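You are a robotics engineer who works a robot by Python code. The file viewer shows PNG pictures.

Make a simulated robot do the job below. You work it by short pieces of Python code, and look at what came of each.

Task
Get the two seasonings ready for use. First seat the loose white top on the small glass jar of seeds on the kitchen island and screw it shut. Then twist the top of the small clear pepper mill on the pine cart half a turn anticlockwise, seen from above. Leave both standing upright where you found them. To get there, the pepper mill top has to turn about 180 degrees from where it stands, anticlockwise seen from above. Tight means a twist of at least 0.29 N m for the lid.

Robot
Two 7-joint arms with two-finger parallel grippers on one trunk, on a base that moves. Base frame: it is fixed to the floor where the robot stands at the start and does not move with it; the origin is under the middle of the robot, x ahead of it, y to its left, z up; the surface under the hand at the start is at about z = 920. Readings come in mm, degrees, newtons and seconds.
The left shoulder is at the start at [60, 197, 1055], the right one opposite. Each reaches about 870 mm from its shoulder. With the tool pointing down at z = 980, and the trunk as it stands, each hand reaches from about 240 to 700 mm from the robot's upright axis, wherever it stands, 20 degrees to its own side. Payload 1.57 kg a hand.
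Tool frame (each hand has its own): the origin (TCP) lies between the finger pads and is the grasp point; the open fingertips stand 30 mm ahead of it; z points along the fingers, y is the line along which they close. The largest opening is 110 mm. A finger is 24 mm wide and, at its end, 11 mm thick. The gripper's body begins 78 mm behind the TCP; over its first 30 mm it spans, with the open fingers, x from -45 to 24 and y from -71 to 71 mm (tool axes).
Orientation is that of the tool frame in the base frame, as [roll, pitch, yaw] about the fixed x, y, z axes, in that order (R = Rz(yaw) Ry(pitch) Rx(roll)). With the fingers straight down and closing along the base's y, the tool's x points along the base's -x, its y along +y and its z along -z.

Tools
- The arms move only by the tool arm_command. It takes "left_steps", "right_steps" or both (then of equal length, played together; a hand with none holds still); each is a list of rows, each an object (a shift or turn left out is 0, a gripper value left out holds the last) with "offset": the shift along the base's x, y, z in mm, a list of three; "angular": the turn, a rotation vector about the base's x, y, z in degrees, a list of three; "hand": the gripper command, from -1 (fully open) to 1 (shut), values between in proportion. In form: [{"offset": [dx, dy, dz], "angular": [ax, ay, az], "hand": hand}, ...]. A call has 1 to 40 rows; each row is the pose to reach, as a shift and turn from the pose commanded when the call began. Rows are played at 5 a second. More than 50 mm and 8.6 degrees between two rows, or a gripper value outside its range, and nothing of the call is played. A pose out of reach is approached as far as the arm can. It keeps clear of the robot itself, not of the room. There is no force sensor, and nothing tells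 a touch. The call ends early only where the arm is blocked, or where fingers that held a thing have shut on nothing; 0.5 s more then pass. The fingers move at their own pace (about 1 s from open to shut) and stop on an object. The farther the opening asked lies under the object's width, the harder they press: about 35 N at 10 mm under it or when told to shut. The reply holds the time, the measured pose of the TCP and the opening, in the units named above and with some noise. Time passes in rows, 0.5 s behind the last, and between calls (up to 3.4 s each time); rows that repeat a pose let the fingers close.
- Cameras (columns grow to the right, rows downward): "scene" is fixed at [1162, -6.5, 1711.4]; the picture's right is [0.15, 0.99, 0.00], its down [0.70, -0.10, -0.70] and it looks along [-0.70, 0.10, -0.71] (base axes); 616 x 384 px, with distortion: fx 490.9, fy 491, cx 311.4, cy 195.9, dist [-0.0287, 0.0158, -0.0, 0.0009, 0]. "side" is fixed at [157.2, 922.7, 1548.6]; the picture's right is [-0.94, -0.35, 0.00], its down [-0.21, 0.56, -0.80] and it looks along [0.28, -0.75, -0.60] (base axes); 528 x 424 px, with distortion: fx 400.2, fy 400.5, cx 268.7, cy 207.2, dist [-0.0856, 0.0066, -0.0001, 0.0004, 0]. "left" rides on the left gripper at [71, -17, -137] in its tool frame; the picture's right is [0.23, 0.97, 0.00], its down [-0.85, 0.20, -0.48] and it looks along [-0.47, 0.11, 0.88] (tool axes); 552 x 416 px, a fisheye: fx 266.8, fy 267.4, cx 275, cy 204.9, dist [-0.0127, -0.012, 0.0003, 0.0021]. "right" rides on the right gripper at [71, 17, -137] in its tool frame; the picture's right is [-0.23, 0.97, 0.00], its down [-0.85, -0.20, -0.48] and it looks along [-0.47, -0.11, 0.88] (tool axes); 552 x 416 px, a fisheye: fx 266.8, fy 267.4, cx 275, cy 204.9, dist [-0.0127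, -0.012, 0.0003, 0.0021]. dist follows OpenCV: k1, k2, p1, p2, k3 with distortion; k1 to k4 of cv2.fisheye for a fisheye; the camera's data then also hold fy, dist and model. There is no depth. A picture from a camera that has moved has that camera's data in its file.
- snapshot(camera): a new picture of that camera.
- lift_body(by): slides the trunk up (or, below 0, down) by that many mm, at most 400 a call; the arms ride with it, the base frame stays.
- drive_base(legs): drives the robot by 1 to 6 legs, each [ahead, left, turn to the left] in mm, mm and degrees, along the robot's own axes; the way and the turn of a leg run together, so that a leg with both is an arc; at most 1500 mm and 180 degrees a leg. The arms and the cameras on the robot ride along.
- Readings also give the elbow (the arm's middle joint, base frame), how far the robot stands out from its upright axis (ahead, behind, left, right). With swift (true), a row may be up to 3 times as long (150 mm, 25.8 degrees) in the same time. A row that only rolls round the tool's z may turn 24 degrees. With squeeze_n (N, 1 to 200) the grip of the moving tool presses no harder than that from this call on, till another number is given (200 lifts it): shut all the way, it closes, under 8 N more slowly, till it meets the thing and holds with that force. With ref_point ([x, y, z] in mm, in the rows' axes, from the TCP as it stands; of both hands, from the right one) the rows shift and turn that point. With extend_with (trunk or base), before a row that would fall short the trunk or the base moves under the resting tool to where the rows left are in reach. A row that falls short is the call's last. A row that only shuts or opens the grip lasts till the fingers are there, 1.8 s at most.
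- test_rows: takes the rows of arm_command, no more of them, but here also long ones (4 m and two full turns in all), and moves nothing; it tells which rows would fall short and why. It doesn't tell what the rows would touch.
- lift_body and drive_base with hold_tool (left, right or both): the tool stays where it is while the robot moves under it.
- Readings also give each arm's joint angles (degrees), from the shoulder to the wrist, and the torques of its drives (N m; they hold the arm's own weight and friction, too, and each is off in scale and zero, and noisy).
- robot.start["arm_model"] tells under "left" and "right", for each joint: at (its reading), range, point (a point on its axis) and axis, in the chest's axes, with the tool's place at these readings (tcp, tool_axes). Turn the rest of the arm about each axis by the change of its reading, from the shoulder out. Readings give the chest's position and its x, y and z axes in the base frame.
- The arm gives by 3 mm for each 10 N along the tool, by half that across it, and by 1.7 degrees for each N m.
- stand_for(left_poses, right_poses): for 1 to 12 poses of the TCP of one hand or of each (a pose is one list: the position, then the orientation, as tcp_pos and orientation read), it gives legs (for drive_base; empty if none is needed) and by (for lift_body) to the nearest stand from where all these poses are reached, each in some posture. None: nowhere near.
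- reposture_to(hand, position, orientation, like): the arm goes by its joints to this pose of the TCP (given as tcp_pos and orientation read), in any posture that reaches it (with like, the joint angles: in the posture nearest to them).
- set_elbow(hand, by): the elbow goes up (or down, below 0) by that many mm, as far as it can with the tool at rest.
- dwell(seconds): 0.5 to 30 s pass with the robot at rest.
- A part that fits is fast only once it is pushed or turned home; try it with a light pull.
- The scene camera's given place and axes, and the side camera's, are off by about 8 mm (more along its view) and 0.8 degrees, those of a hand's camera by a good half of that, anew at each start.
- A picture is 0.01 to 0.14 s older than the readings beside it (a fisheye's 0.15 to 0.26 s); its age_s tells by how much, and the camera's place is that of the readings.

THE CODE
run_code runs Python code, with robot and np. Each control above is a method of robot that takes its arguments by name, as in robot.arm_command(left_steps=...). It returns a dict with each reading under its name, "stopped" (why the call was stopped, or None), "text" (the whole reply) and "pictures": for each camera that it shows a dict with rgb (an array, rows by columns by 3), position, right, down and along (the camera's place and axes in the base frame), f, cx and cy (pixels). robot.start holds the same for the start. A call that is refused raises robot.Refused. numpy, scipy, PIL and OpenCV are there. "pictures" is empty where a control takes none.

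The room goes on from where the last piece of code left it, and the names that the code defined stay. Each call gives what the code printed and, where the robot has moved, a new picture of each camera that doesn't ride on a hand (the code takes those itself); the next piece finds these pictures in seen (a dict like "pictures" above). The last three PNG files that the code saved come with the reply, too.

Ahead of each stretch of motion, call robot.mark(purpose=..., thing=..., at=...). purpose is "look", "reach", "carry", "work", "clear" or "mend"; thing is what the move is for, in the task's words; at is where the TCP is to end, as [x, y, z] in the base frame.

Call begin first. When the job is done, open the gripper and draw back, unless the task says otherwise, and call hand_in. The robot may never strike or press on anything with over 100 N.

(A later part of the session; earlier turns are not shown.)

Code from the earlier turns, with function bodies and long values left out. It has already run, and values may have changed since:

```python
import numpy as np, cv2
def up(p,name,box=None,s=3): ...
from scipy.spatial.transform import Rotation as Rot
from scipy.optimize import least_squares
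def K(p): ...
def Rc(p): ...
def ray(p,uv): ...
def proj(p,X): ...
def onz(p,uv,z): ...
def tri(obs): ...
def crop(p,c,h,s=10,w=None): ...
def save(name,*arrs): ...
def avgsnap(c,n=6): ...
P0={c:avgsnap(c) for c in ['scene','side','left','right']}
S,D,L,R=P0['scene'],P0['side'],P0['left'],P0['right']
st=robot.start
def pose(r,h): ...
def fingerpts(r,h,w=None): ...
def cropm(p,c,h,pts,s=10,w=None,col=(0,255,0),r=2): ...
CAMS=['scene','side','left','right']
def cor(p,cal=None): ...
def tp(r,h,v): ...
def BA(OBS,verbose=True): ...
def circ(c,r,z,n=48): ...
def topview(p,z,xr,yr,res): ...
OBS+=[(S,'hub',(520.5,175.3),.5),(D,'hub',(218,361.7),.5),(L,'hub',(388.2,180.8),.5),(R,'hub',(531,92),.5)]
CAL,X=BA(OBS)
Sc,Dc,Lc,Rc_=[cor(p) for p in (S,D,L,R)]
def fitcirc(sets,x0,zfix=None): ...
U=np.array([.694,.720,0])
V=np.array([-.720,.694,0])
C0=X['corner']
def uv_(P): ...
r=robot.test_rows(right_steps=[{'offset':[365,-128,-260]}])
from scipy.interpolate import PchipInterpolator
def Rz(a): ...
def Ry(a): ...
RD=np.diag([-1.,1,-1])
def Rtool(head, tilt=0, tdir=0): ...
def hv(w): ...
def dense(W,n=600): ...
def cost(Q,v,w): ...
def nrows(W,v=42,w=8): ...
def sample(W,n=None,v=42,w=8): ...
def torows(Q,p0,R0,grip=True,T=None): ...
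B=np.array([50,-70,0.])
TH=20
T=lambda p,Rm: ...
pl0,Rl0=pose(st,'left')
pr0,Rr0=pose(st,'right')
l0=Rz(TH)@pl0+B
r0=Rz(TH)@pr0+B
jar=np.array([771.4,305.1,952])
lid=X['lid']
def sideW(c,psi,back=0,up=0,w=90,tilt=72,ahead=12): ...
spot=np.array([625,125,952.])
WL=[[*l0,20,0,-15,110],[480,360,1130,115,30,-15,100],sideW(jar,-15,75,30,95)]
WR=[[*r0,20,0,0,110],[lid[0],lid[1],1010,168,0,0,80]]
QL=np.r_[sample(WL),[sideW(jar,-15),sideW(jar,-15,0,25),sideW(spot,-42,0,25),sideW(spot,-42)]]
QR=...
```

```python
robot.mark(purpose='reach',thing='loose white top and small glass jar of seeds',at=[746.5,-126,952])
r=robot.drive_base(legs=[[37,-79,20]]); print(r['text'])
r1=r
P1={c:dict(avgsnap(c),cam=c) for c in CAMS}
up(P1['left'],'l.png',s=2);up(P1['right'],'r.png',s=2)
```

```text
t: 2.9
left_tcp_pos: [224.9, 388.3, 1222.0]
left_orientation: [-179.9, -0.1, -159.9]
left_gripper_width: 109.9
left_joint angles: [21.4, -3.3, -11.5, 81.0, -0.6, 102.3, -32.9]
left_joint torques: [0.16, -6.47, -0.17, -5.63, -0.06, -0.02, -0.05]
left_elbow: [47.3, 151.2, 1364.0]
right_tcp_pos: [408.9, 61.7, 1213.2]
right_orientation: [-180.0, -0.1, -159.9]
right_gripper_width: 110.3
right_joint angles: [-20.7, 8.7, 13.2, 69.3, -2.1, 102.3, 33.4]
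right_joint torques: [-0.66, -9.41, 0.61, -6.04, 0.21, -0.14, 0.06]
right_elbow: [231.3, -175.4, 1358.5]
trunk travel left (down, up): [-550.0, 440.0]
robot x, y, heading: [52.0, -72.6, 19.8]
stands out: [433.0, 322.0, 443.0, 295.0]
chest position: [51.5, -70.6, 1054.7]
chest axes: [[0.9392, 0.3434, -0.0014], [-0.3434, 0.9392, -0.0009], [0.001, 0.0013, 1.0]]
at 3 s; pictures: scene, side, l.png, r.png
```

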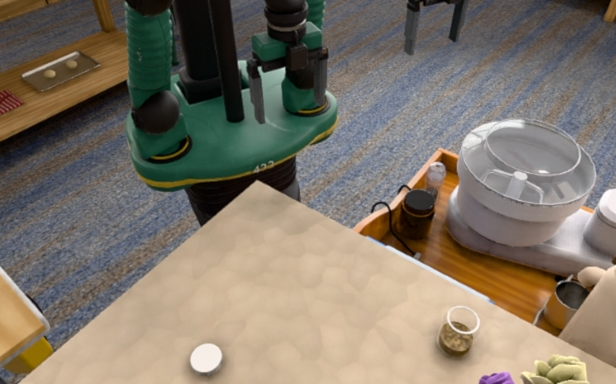

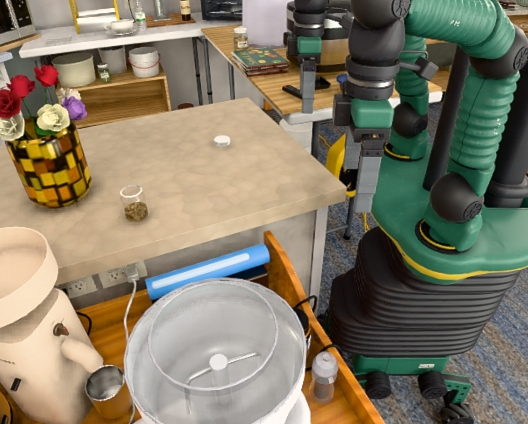

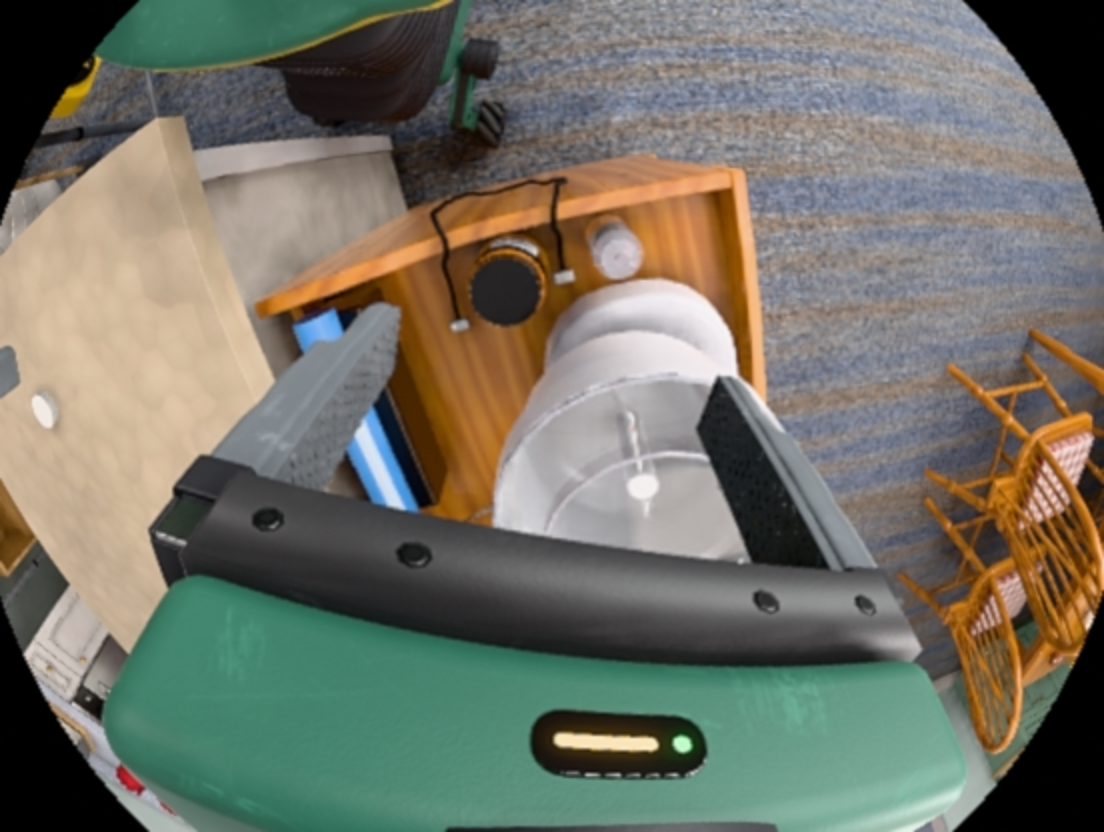

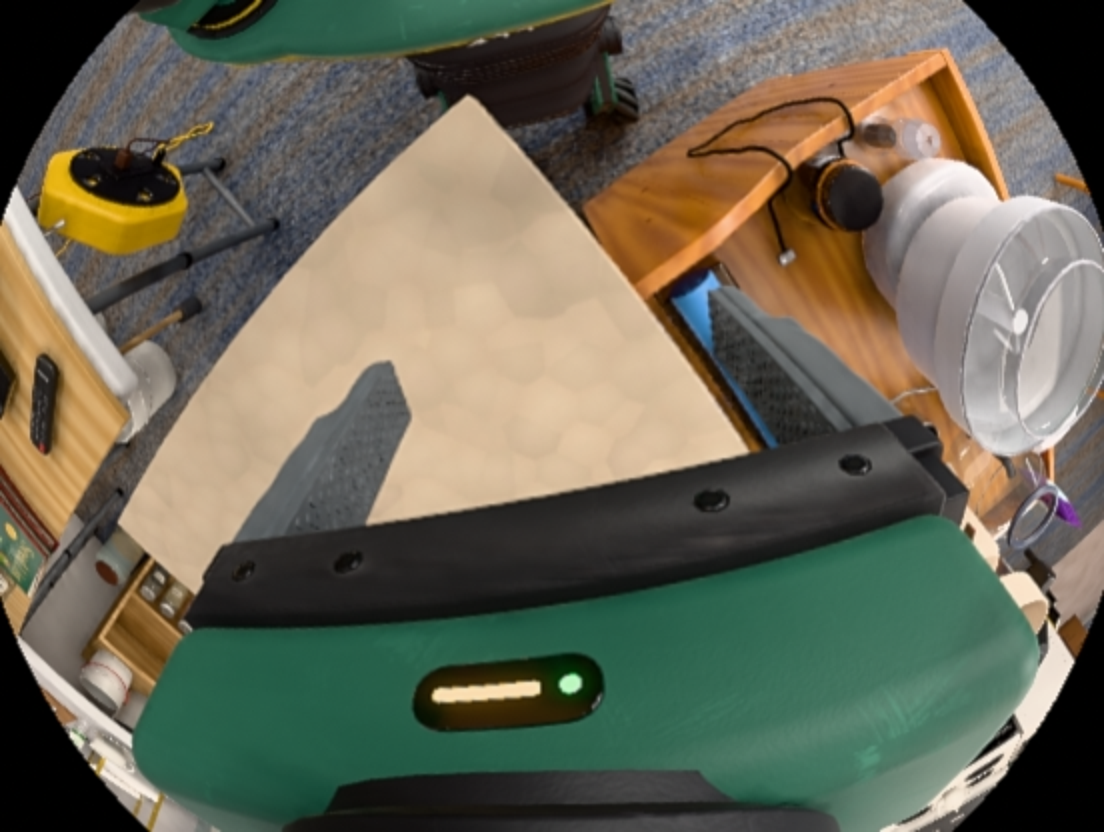

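```python
L1,R1=cor(P1['left']),cor(P1['right'])
def chk(p,names,h=14,s=10): return [cropm(p,proj(p,X[n])[0],h,[X[n]],s) for n in names]
save('a1.png',*chk(L1,['corner','lid','knob','cartc','hub']))
save('a2.png',*chk(R1,['corner','knob','cartc','hub']))
print('purple',tri([(Sc,(496,384)),(Dc,(74,106))]),'cream',tri([(Sc,(556,378)),(Dc,(53,115))]))
print('juicer spout',tri([(Sc,(580,277)),(Dc,(100,362)),(Rc_,(527,197))]))
CMD={'left':(np.array([224.9,388.6,1222.6]),Rtool(20.1)),'right':(np.array([408.7,61.7,1212.8]),Rtool(20.1))}
for h in CMD: CMD[h]=(CMD[h][0],pose(r1,h)[1])
WL=[[*CMD['left'][0],20.1,0,-15,110],[480,355,1140,112,30,-15,102],sideW(jar,-15,75,25,95)]
WR=[[*CMD['right'][0],20.1,0,0,110],[640,-67,1100,120,0,0,92],[lid[0],lid[1],1000,168,0,0,80]]
n=max(nrows(WL),nrows(WR)); QL=sample(WL,n);QR=sample(WR,n)
for q in QL: 
    Rm=Rtool(*q[3:6]); w=q[:3]-243*Rm[:,2]; print(q[:6],w,round(np.hypot(w[0]-384,w[1]-602)))
print(robot.test_rows(left_steps=torows(QL,*CMD['left']),right_steps=torows(QR,*CMD['right']))['text'])
```

```text
purple (array([ 950.5,  241.9, 1167.8]), [0.8, 0.8]) cream (array([ 954.1,  309.1, 1171.8]), [1.1, 1.1])
juicer spout (array([647. , 645.7, 883.1]), [16.8, 37.0, 43.8])
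[ 231.4  387.8 1222.5   23.2    0.1  -15. ] [ 230.8  387.9 1465.5] 263
[ 244.9  386.  1221.5   29.4    0.7  -15. ] [ 242.   386.7 1464.4] 258
[ 262.6  383.7 1218.9   37.1    1.8  -15. ] [ 255.1  385.7 1461.8] 252
[ 281.2  381.2 1215.    44.8    3.4  -15. ] [ 267.3  384.9 1457.6] 246
[ 300.6  378.7 1209.9   52.3    5.4  -15. ] [ 278.6  384.6 1451.9] 242
[ 320.6  376.  1203.9   59.8    7.7  -15. ] [ 289.3  384.4 1444.7] 237
[ 341.1  373.3 1196.9   67.1   10.2  -15. ] [ 299.4  384.5 1436.1] 233
[ 362.1  370.6 1189.2   74.4   13.   -15. ] [ 309.2  384.7 1426. ] 230
[ 383.6  367.7 1180.9   81.6   16.   -15. ] [ 318.9  385.1 1414.5] 226
[ 405.5  364.8 1172.    88.8   19.1  -15. ] [ 328.6  385.4 1401.6] 224
[ 427.7  361.9 1162.7   95.9   22.4  -15. ] [ 338.5  385.8 1387.4] 221
[ 450.3  358.9 1153.   102.9   25.7  -15. ] [ 348.7  386.2 1372. ] 219
[ 473.3  355.9 1143.   110.    29.   -15. ] [ 359.4  386.4 1355.5] 217
[ 496.5  352.8 1131.9  116.9   32.6  -15. ] [ 370.2  386.7 1336.7] 216
[ 520.1  349.7 1117.8  123.6   36.6  -15. ] [ 380.1  387.2 1312.8] 215
[ 543.8  346.6 1101.4  129.9   41.1  -15. ] [ 389.6  387.9 1284.5] 214
[ 567.6  343.4 1083.3  136.1   45.8  -15. ] [ 399.2  388.5 1252.5] 214
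[ 591.5  340.2 1064.   142.1   50.8  -15. ] [ 409.5  389.  1217.4] 215
[ 615.4  337.1 1043.8  148.    56.   -15. ] [ 420.9  389.2 1179.7] 216
[ 639.5  333.9 1023.   153.7   61.3  -15. ] [ 433.7  389.  1139.9] 219
[ 663.6  330.7 1001.9  159.4   66.6  -15. ] [ 448.2  388.4 1098.4] 223
[680.6 328.4 987.1 163.3  70.4 -15. ] [ 459.5  387.7 1068.7] 227
[687.9 327.5 980.7 165.   72.  -15. ] [ 464.7  387.3 1055.8] 229
every row is in reach
at 3 s; pictures: scene, side, a1.png, a2.png
```

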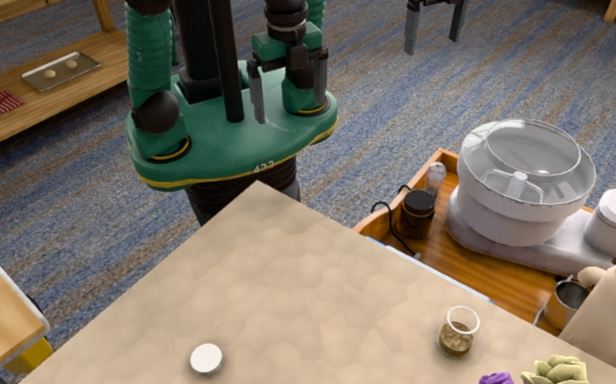

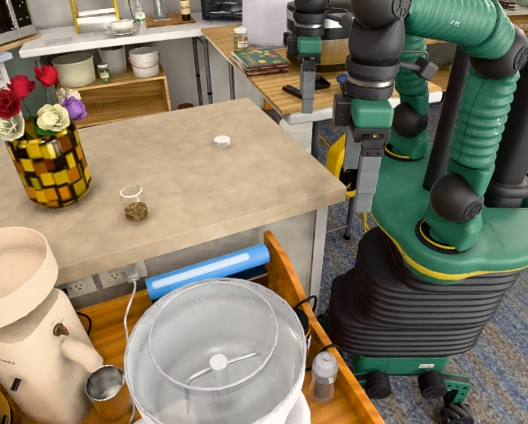

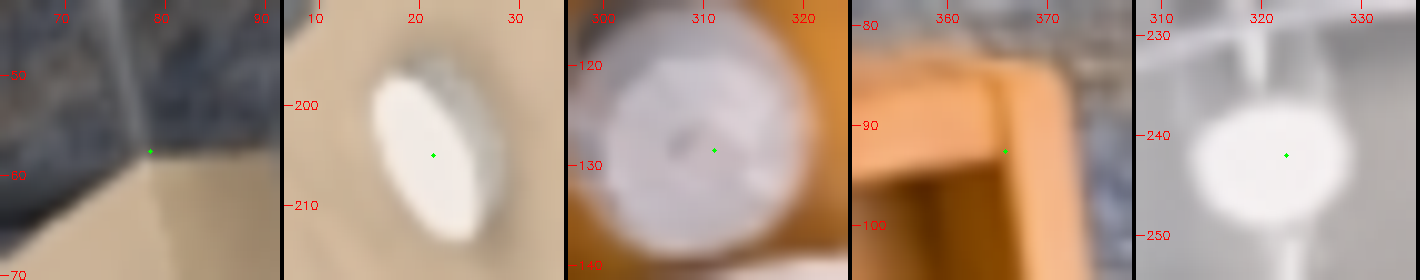

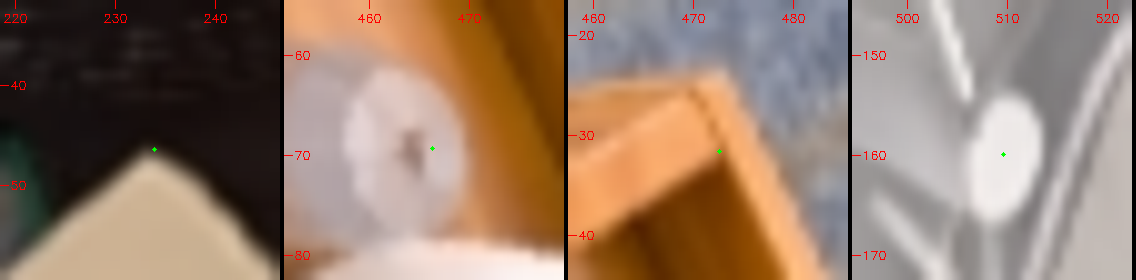

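```python
OBS+=[(P1['left'],'corner',(78.4,58),.5),(P1['left'],'lid',(20.4,205.3),.5),(P1['left'],'cartc',(365.5,93.3),.6),(P1['left'],'hub',(321,242.8),.5),(P1['left'],'knob',(310,128.5),1.5),
(P1['right'],'corner',(233.7,46.7),.5),(P1['right'],'cartc',(472.8,32.3),.6),(P1['right'],'hub',(509.6,160.4),.5)]
LOG=[];CUR={}
def go(left=None,right=None,show=True,**kw):
    a={}
    if left is not None: left=np.array(left,float); a['left_steps']=torows(left,*CMD['left'])
    if right is not None: right=np.array(right,float); a['right_steps']=torows(right,*CMD['right'])
    r=robot.arm_command(**a,**kw); LOG.append(r)
    for h,Q in (('left',left),('right',right)):
        if Q is not None:
            CMD[h]=(Q[-1][:3].copy(),Rtool(*Q[-1][3:6])); CUR[h]=Q[-1].copy()
    if show or r['stopped']:
        print(r['text'])
        for h in CMD:
            t,Rm=pose(r,h); print(h,'err',t-CMD[h][0],Rot.from_matrix(Rm@CMD[h][1].T).as_rotvec(degrees=True))
    return r
def snaps(cs=CAMS,n=4): return {c:dict(avgsnap(c,n),cam=c) for c in cs}
robot.mark(purpose='reach',thing='loose white top (right hand) and small glass jar of seeds (left hand)',at=[746.5,-126,952])
r2=go(QL,QR)
P2=snaps(); up(P2['left'],'l.png',s=2);up(P2['right'],'r.png',s=2)
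```

```text
t: 8.8
left_tcp_pos: [689.6, 327.4, 984.1]
left_orientation: [-179.8, -71.8, -15.4]
left_gripper_width: 95.2
left_joint angles: [21.3, 45.8, 15.5, 88.8, 103.6, 38.4, 42.6]
left_joint torques: [0.11, -16.34, 2.31, -5.77, 0.48, 0.94, -0.04]
left_elbow: [231.6, 293.0, 1248.0]
right_tcp_pos: [744.0, -129.0, 1001.5]
right_orientation: [-180.0, 0.2, -12.1]
right_gripper_width: 79.2
right_joint angles: [16.5, 52.7, 20.0, 39.7, -15.7, 89.3, -151.8]
right_joint torques: [-0.46, -17.88, 1.93, -6.3, 0.16, -0.07, 0.08]
right_elbow: [441.6, -209.9, 1216.9]
left joints allow a turn about the tool's z of: [220.0, -130.0]
right joints allow a turn about the tool's z of: [340.0, -20.0]
trunk travel left (down, up): [-550.0, 440.0]
robot x, y, heading: [52.0, -72.6, 19.8]
stands out: [796.0, 321.0, 350.0, 367.0]
chest position: [52.9, -68.9, 1053.9]
chest axes: [[0.9393, 0.3432, -0.0029], [-0.3432, 0.9393, 0.0], [0.0028, 0.001, 1.0]]
left err [ 1.7 -0.1  3.4] [ 0.1  0.2 -0.2]
right err [-2.5 -2.8  1.5] [ 0.   0.2 -0.1]
at 9 s; pictures: scene, side, l.png, r.png
```

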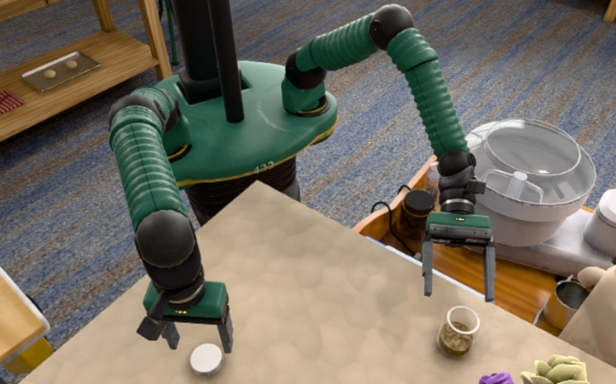

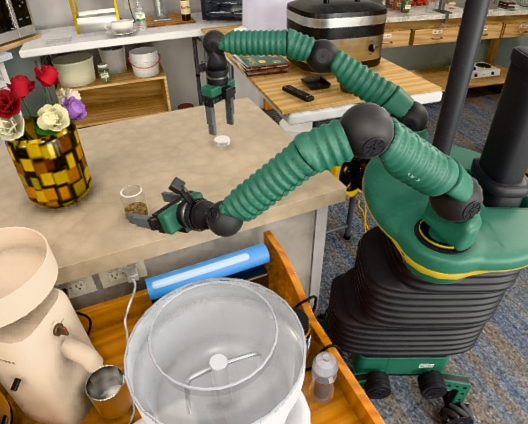

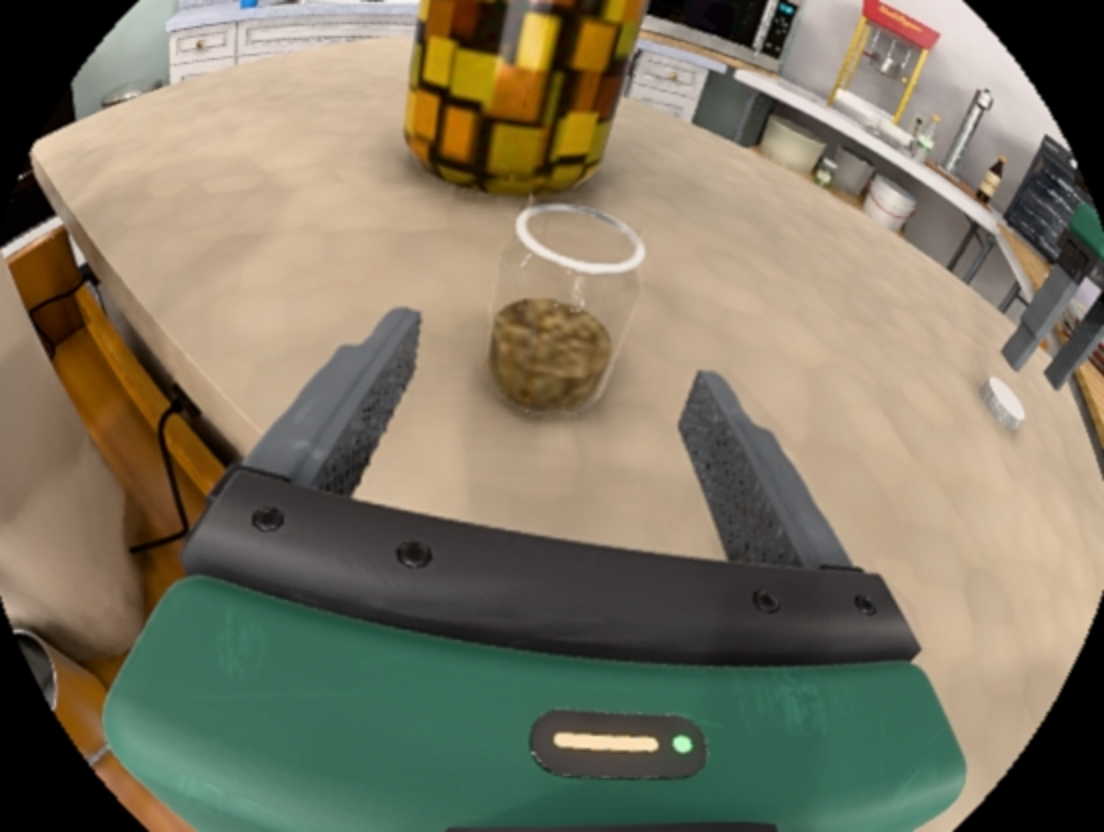

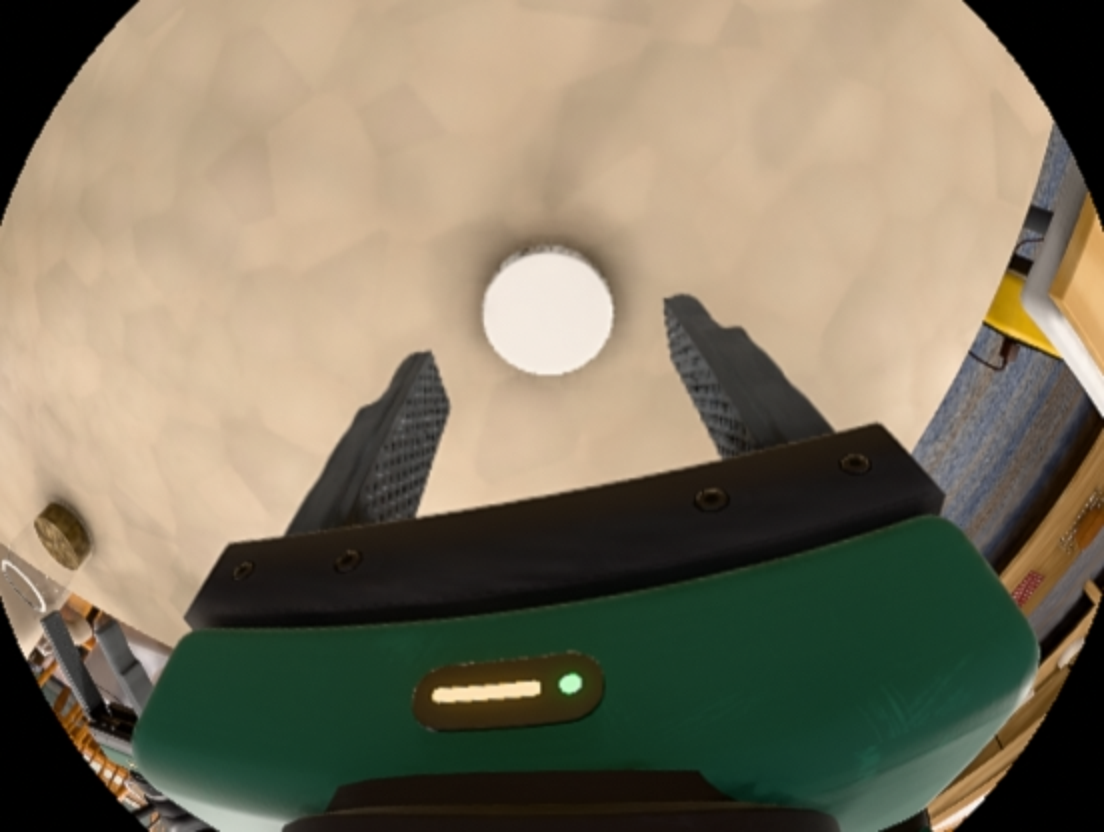

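```python
S2,D2,L2,R2=[cor(P2[c]) for c in CAMS]
rim=X['rim'];lid=X['lid']
pts=np.r_[circ(rim,26.5,rim[2]),circ(rim,30,920),circ(rim,30,980)]
pl=np.r_[circ(lid,26,lid[2]),circ(lid,26,920)]
save('a1.png',cropm(L2,(283,155),60,pts,7,w=50,r=1),cropm(R2,(274,155),42,pl,10,r=1))
fl=list(fingerpts(r2,'left').values());fr=list(fingerpts(r2,'right').values())
save('a2.png',cropm(S2,(200,348),30,np.r_[fr,pl],10,w=42),cropm(S2,(460,300),30,np.r_[fl,pts[:48]],10,w=42))
save('a3.png',cropm(D2,(222,128),22,np.r_[fr,pl],12,w=20),cropm(L2,(517,188),32,np.r_[fr,pl],10),cropm(R2,(32,295),40,np.r_[fl,pts[:48]],8,w=32))
```

```text
at 9 s; pictures: a1.png, a2.png, a3.png
```

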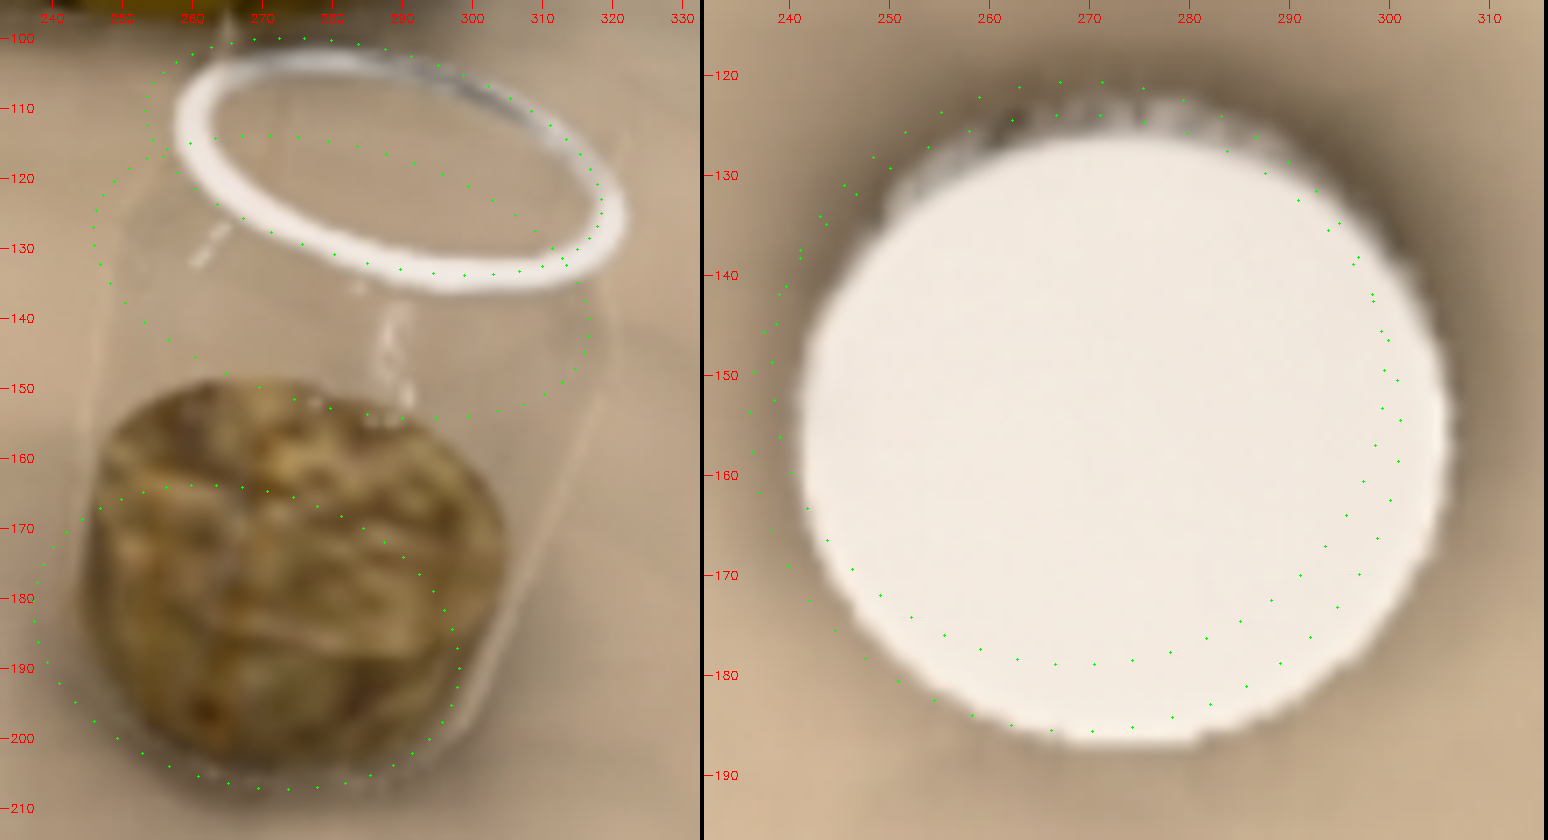

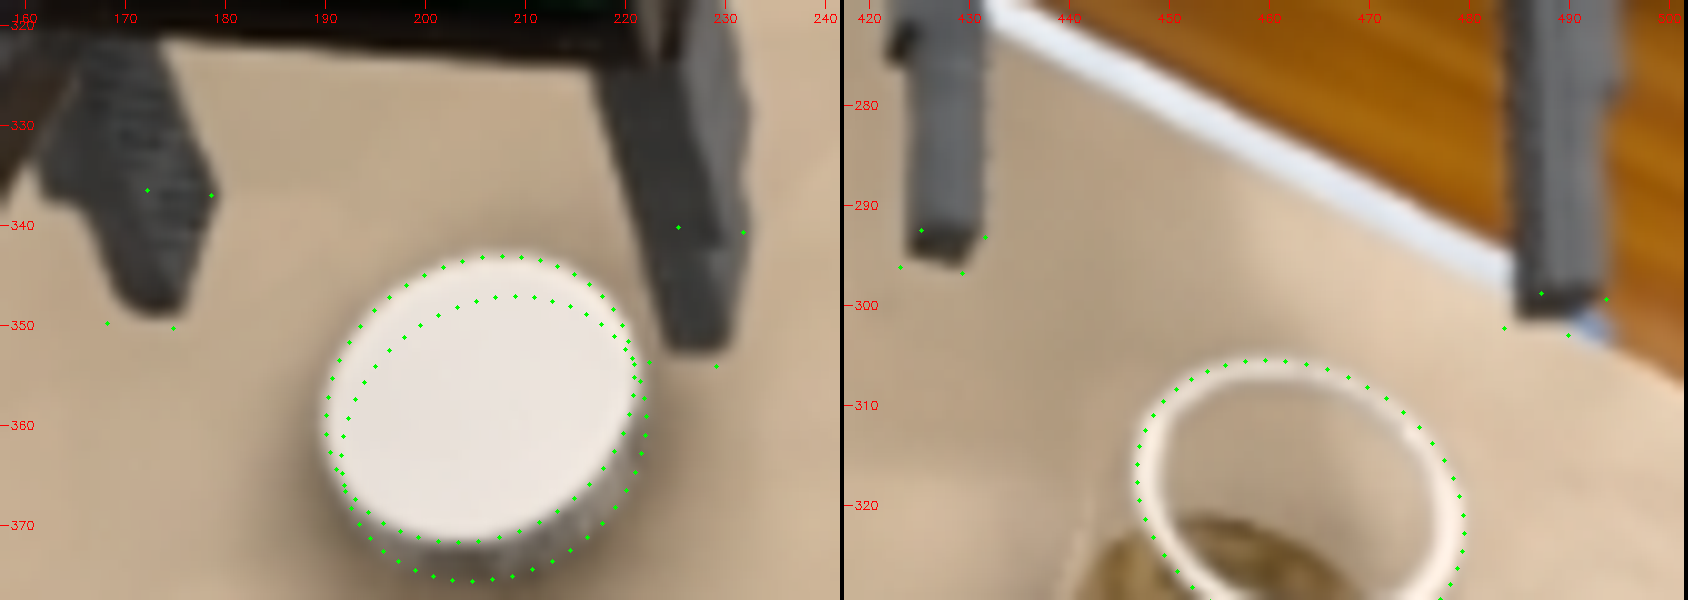

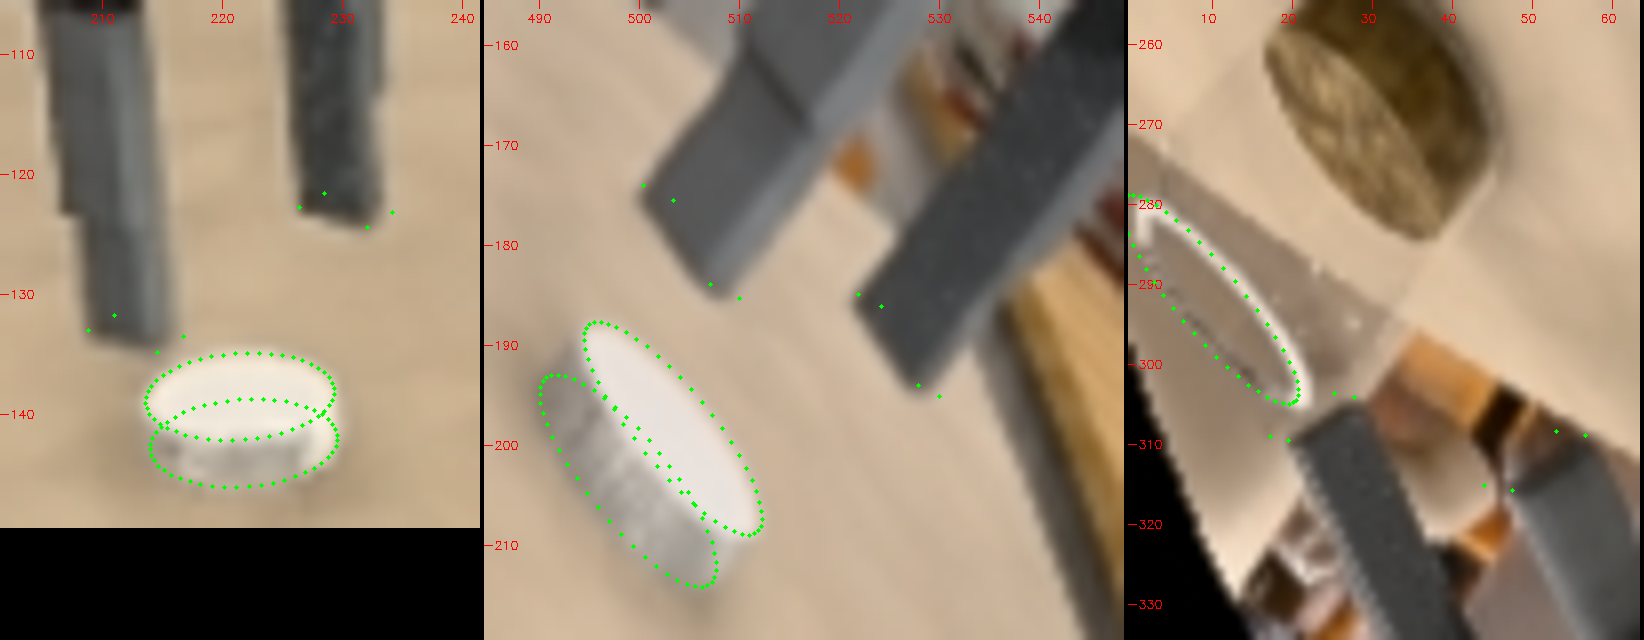

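```python
from scipy.ndimage import map_coordinates, gaussian_filter1d
def edges(p,pts,rng=7,sign=-1,ch=2,thr=6):
    uv=proj(p,pts); t=np.roll(uv,-1,0)-np.roll(uv,1,0); nrm=np.c_[t[:,1],-t[:,0]]; nrm/=np.linalg.norm(nrm,axis=1)[:,None]
    nrm*=np.sign(((uv-uv.mean(0))*nrm).sum(1))[:,None]
    im=np.asarray(p['rgb'],float)[...,ch]; s=np.arange(-rng,rng,.1); out=[]
    for c,nn in zip(uv,nrm):
        v=map_coordinates(im,[c[1]+s*nn[1],c[0]+s*nn[0]],order=1); g=sign*gaussian_filter1d(v,6,order=1)*10
        i=g.argmax()
        if g[i]>thr and 2<i<len(s)-3: out.append(c+s[i]*nn)
    return np.array(out)
def fitz(p,E,z,c0):
    Pz=np.array([onz(p,e,z)[:2] for e in E])
    s=least_squares(lambda x:np.linalg.norm(Pz-x[:2],axis=1)-x[2],[c0[0],c0[1],26],loss='cauchy',f_scale=.3); return np.round(s.x,2).tolist(),round(float(np.median(np.abs(s.fun))),2),len(E)
def intool(P,r,h): t,Rm=pose(r,h); return Rm.T@(np.array(P)-t)
def campose(p):
    # tool pose implied by a hand picture
    h=p['cam']; M=Rc(p); Rt=M.T@MOUNT[h][1]; return p['position']-Rt@MOUNT[h][0],Rt
MOUNT={}
for h in ('left','right'):
    a=[];b=[]
    for Pn,rr in ((P0,st),(P1,r1),(P2,r2)):
        t,Rm=pose(rr,h); a.append(Rm.T@(Pn[h]['position']-t)); b.append(Rc(Pn[h])@Rm)
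    print(h,a); MOUNT[h]=(np.mean(a,0),np.mean(b,0))
El=edges(R2,circ(lid+[0,-3,0],26,934)); Er=edges(L2,circ(rim+[-2,-2,0],26.5,996),3)
Es=edges(S2,circ(lid,26,934),2);Ers=edges(S2,circ(rim,26.5,996),1.5)
for z in (932,934,936,938): print(z,fitz(R2,El,z,lid),fitz(S2,Es,z,lid))
for z in (992,994,996,998): print(z,fitz(L2,Er,z,rim),fitz(S2,Ers,z,rim))
```

```text
left [array([  72.7,  -17.9, -136.2]), array([  70.5,  -15.9, -137.5]), array([  71. ,  -15.1, -137.2])]
right [array([  72.7,   15.5, -138.5]), array([  73.4,   16.6, -138.1]), array([  69.9,   17. , -138.3])]
932 ([742.91, -128.86, 26.3], 0.14, 48) ([745.21, -126.47, 26.26], 0.13, 48)
934 ([743.5, -129.15, 26.04], 0.14, 48) ([746.27, -126.13, 26.19], 0.13, 48)
936 ([744.09, -129.43, 25.79], 0.14, 48) ([747.34, -125.8, 26.13], 0.13, 48)
938 ([744.68, -129.71, 25.53], 0.14, 48) ([748.4, -125.46, 26.06], 0.13, 48)
992 ([776.82, 299.46, 27.59], 0.35, 48) ([768.6, 306.78, 26.84], 0.12, 48)
994 ([773.18, 300.84, 27.05], 0.34, 48) ([769.69, 305.94, 26.76], 0.12, 48)
996 ([769.55, 302.21, 26.51], 0.33, 48) ([770.78, 305.1, 26.69], 0.12, 48)
998 ([765.92, 303.58, 25.97], 0.33, 48) ([771.86, 304.26, 26.61], 0.12, 48)
at 9 s; pictures: none, as the robot has not moved
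```

```python
MOUNT['left']=(np.array([71,-17,-137.]),MOUNT['left'][1]);MOUNT['right']=(np.array([71,17,-137.]),MOUNT['right'][1])
offL=campose(P2['left'])[0]-CMD['left'][0]; offR=campose(P2['right'])[0]-CMD['right'][0]; print(offL,offR)
print([robot.snapshot(camera='left')['pictures']['left']['position'] for i in range(3)])
assert np.abs(offL).max()<5 and np.abs(offR).max()<5
jarC=np.array([770.0,301.7,952])-offL
lidC=np.array([743.5,-129.1,952.5])-offR
WL=[CUR['left'],sideW(jarC,-15,35,5,90),sideW(jarC,-15,0,0,80)]
WR=[CUR['right'],[*(lidC+[0,0,22]),168,0,0,76],[*lidC,168,0,0,72]]
robot.mark(purpose='reach',thing='loose white top (right hand) and small glass jar of seeds (left hand)',at=lidC.tolist())
QL=sample(WL,6);QR=sample(WR,6)
ql=QL[-1].copy();qr=QR[-1].copy();ql[6]=0;qr[6]=0
r3=go(np.r_[QL,[QL[-1],ql]],np.r_[QR,[QR[-1],qr]],squeeze_n=18)
P3=snaps(); up(P3['left'],'l.png',s=2);up(P3['right'],'r.png',s=2)
```

```text
[ 1.1 -1.6  3.4] [-3.4 -2.6  2.7]
[array([ 589.1,  370.2, 1094.4]), array([ 589.1,  370.2, 1094.4]), array([ 589.1,  370.2, 1094.4])]
t: 12.7
left_tcp_pos: [758.2, 305.7, 956.2]
left_orientation: [-179.6, -71.9, -15.6]
left_gripper_width: 61.3
left_joint angles: [14.1, 57.7, 15.8, 71.4, 100.2, 32.8, 48.3]
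left_joint torques: [0.53, -17.55, 1.54, -4.58, 0.25, 0.36, -0.09]
left_elbow: [277.8, 287.1, 1192.9]
right_tcp_pos: [745.4, -128.7, 950.6]
right_orientation: [-179.9, 0.2, -12.1]
right_gripper_width: 52.1
right_joint angles: [17.7, 53.4, 19.8, 48.0, -15.9, 80.6, -150.8]
right_joint torques: [-1.18, -17.04, 2.15, -6.21, 0.26, -0.19, 0.08]
right_elbow: [442.2, -214.7, 1215.8]
left joints allow a turn about the tool's z of: [230.0, -120.0]
right joints allow a turn about the tool's z of: [340.0, -20.0]
trunk travel left (down, up): [-550.0, 440.0]
robot x, y, heading: [52.0, -72.6, 19.8]
stands out: [844.0, 321.0, 314.0, 368.0]
chest position: [53.0, -69.4, 1053.9]
chest axes: [[0.9393, 0.3432, -0.0029], [-0.3432, 0.9393, 0.0005], [0.0029, 0.0005, 1.0]]
left err [ 0.3 -0.5  3.9] [ 0.1  0.1 -0.2]
right err [-1.5 -2.2  0.8] [ 0.1  0.2 -0.1]
at 13 s; pictures: scene, side, l.png, r.png
```

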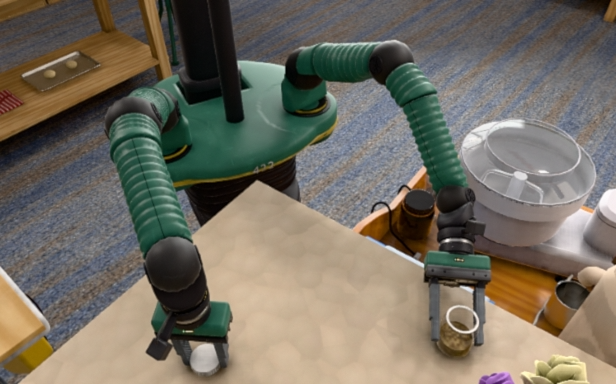

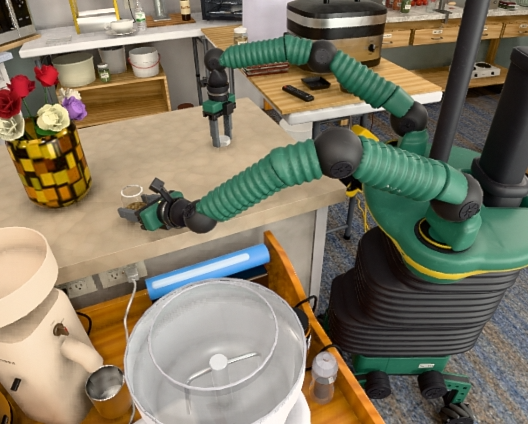

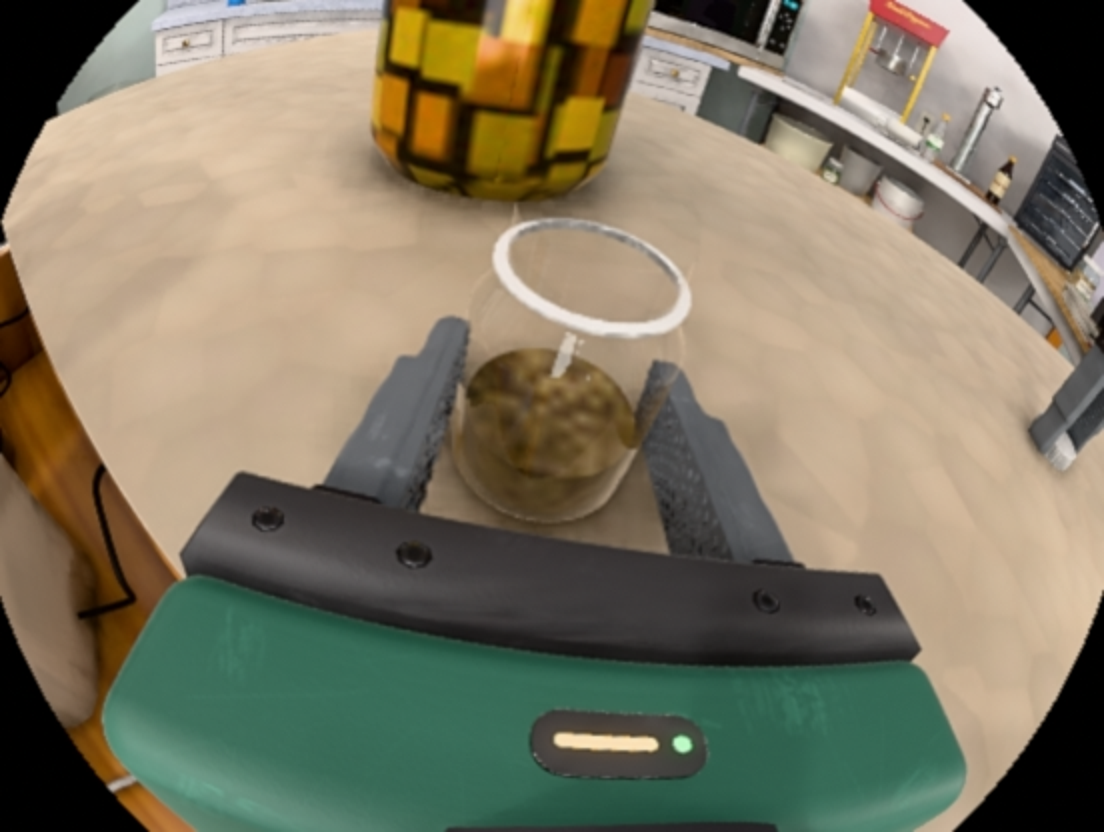

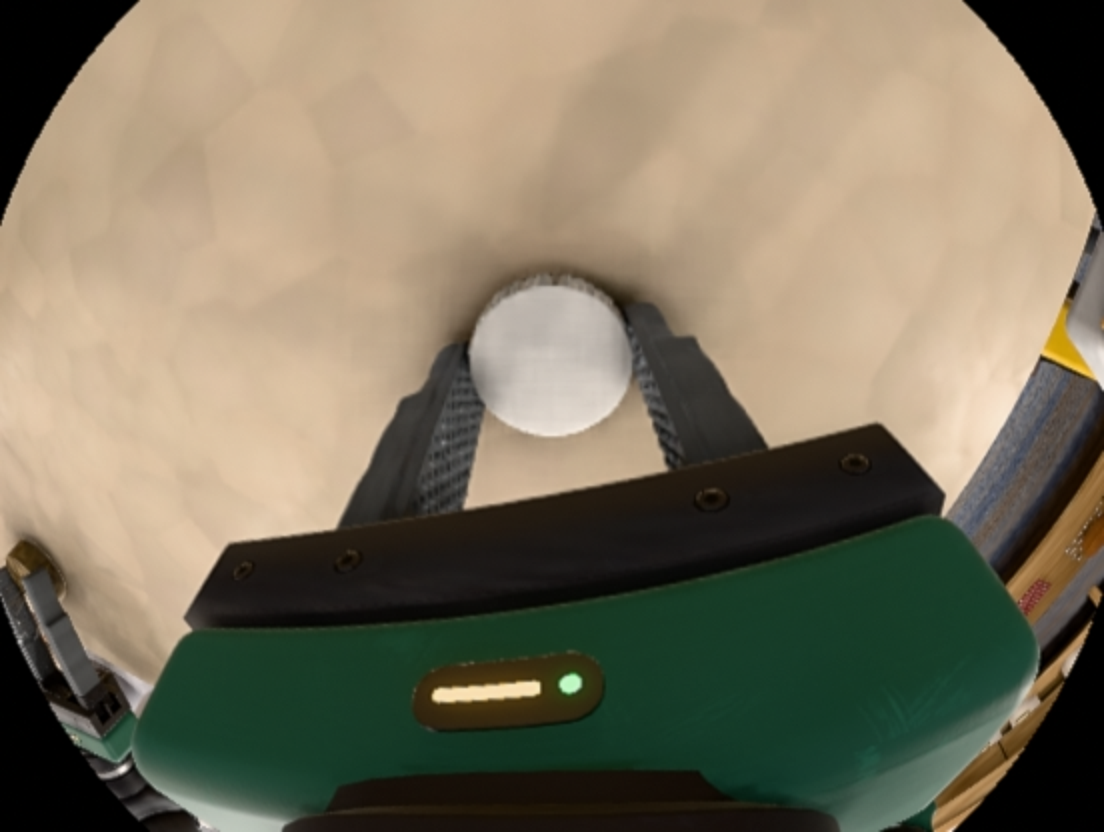

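```python
S3,D3,L3,R3=[cor(P3[c]) for c in CAMS]
tL,RL=campose(P3['left']);tR,RR=campose(P3['right']); print(tL,tR)
El3=edges(R3,circ([743.5,-129.1],26,934),4); Er3=edges(L3,circ([769.5,302.2],26.5,996),4)
for z in (932,934,936):
    f=fitz(R3,El3,z,lid); print(z,f,RR.T@(np.array([*f[0][:2],z])-tR))
for z in (994,996,998):
    f=fitz(L3,Er3,z,rim); print(z,f,RL.T@(np.array([*f[0][:2],z])-tL),fitz(S3,edges(S3,circ(rim,26.5,996),2),z,rim))
save('a1.png',cropm(L3,(285,185),85,np.r_[circ([769.5,302.2],26.5,996),circ([769.5,302.2],30.8,950),circ([769.5,302.2],30.8,980)],5,w=75,r=1),cropm(R3,(274,178),50,np.r_[circ([743.5,-129.1],26,934),circ([743.5,-129.1],26,920)],8,w=60,r=1))
save('a2.png',crop(L3,(530,215),22,16),crop(D3,(222,138),16,20),crop(S3,(206,358),25,14))
```

```text
[756.8 304.8 955.5] [ 745.5 -128.2  950.8]
932 ([745.01, -129.32, 25.86], 0.21, 48) [-0.2  1.2 18.8]
934 ([745.81, -129.68, 25.52], 0.21, 48) [ 0.7  1.4 16.8]
936 ([746.61, -130.04, 25.19], 0.2, 48) [ 1.5  1.6 14.8]
994 ([771.56, 299.61, 27.21], 0.27, 48) [41.5  1.   2.8] ([768.68, 305.12, 26.76], 0.11, 48)
996 ([768.41, 300.99, 26.45], 0.26, 48) [42.3  0.5 -1. ] ([769.77, 304.28, 26.69], 0.11, 48)
998 ([765.25, 302.37, 25.69], 0.25, 48) [43.1 -0.  -4.9] ([770.86, 303.45, 26.61], 0.11, 48)
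at 13 s; pictures: a1.png
```

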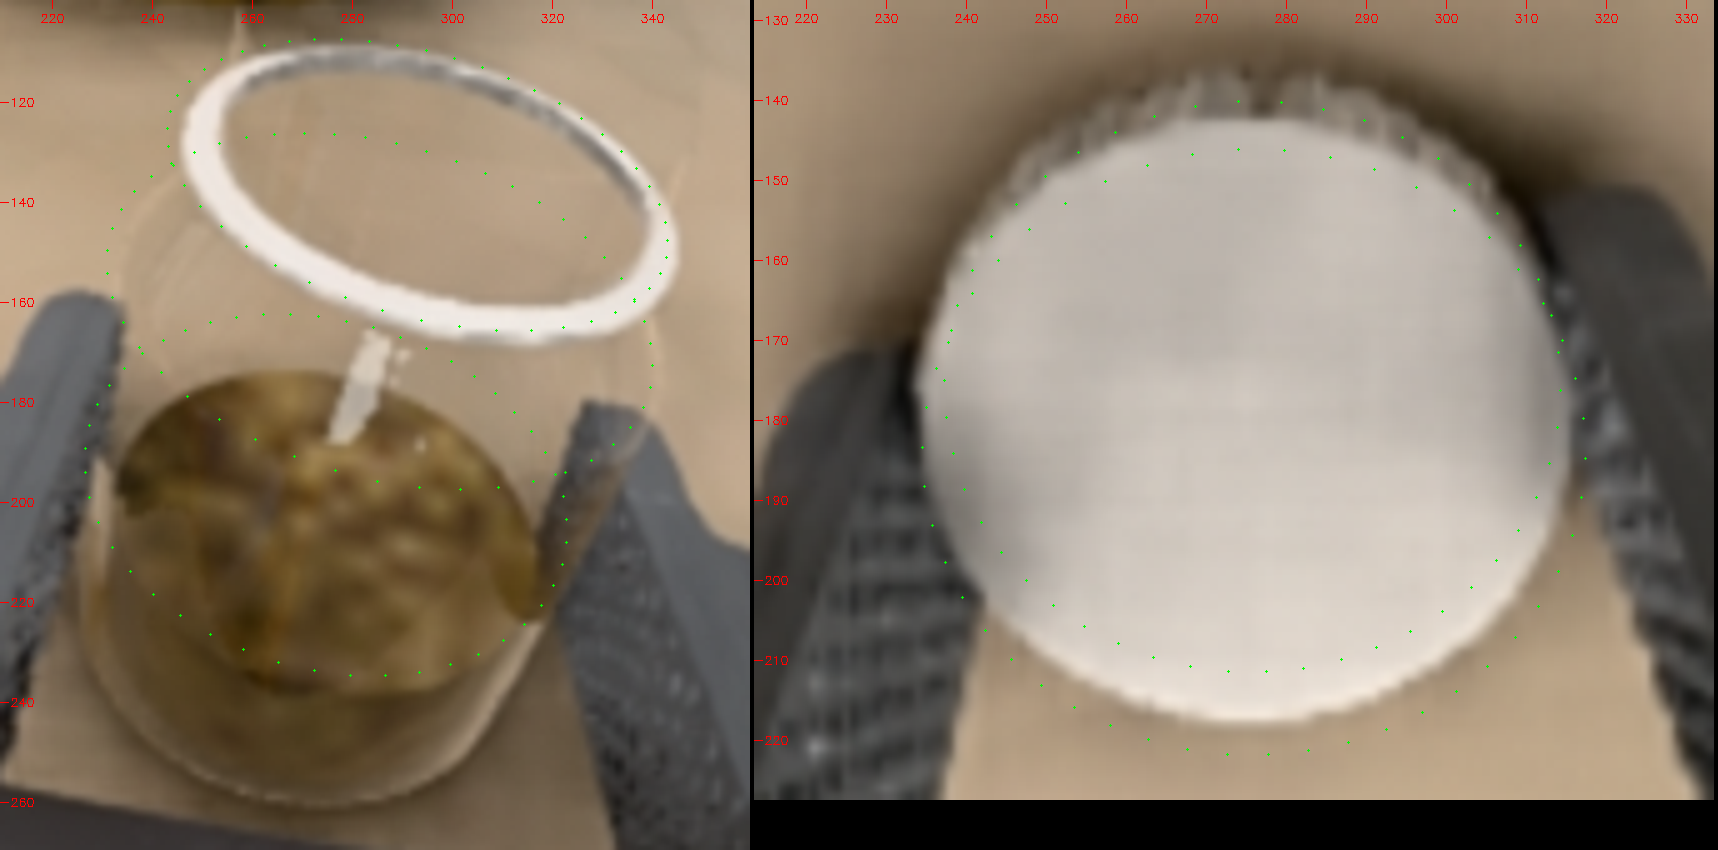

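```python
graspL=CUR['left'].copy(); graspR=CUR['right'].copy()
spotC=np.array([625,125,jarC[2]])
def s0(*a,**k): w=sideW(*a,**k); w[6]=0; return w
WL=[graspL,s0(jarC+.08*(spotC-jarC),-17,0,14),s0(jarC+.5*(spotC-jarC),-28,0,20),s0(jarC+.94*(spotC-jarC),-40.5,0,12),s0(spotC,-42,0,0)]
over=np.array([626,127,1042.])
WR=[graspR,[graspR[0]-4,graspR[1]+8,995,170,0,0,0],[695,-15,1055,186,0,0,0],[635,108,1058,204,0,0,0],[*over,206,0,0,0]]
QL=sample(WL,11);QR=sample(WR,14); QL=np.r_[QL,[QL[-1]]*3]
print(robot.test_rows(left_steps=torows(QL,*CMD['left']),right_steps=torows(QR,*CMD['right']))['text'])
assert 'every row' in robot.test_rows(left_steps=torows(QL,*CMD['left']),right_steps=torows(QR,*CMD['right']))['text']
robot.mark(purpose='carry',thing='white top onto the small glass jar of seeds',at=[626,127,1024])
r4=go(QL,QR,squeeze_n=28)
P4=snaps(); up(P4['left'],'l.png',s=2);up(P4['right'],'r.png',s=2)
```

```text
every row is in reach
t: 16.0
left_tcp_pos: [616.9, 130.8, 955.4]
left_orientation: [-179.9, -72.1, -42.1]
left_gripper_width: 61.3
left_joint angles: [16.8, 42.4, 20.9, 105.7, 96.0, 48.9, 32.4]
left_joint torques: [-0.59, -12.78, 1.95, -2.16, -0.07, 0.46, 0.03]
left_elbow: [233.5, 263.7, 1263.0]
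right_tcp_pos: [626.1, 127.0, 1045.5]
right_orientation: [179.8, 0.0, 25.8]
right_gripper_width: 51.6
right_joint angles: [-13.6, 57.3, 24.8, 23.2, -21.2, 101.4, -162.5]
right_joint torques: [-1.69, -15.96, 1.89, -3.84, 0.57, -0.3, 0.06]
right_elbow: [398.2, -68.8, 1193.9]
left joints allow a turn about the tool's z of: [200.0, -140.0]
right joints allow a turn about the tool's z of: [340.0, -10.0]
trunk travel left (down, up): [-550.0, 440.0]
robot x, y, heading: [52.0, -72.6, 19.8]
stands out: [705.0, 321.0, 312.0, 295.0]
chest position: [52.9, -69.5, 1054.3]
chest axes: [[0.9393, 0.3432, -0.0022], [-0.3432, 0.9393, -0.0004], [0.0019, 0.0011, 1.0]]
left err [ 0.4 -1.8  3.1] [-0.  -0.1 -0. ]
right err [0.1 0.  3.5] [-0.2 -0.1 -0.2]
at 16 s; pictures: scene, side, l.png, r.png
```

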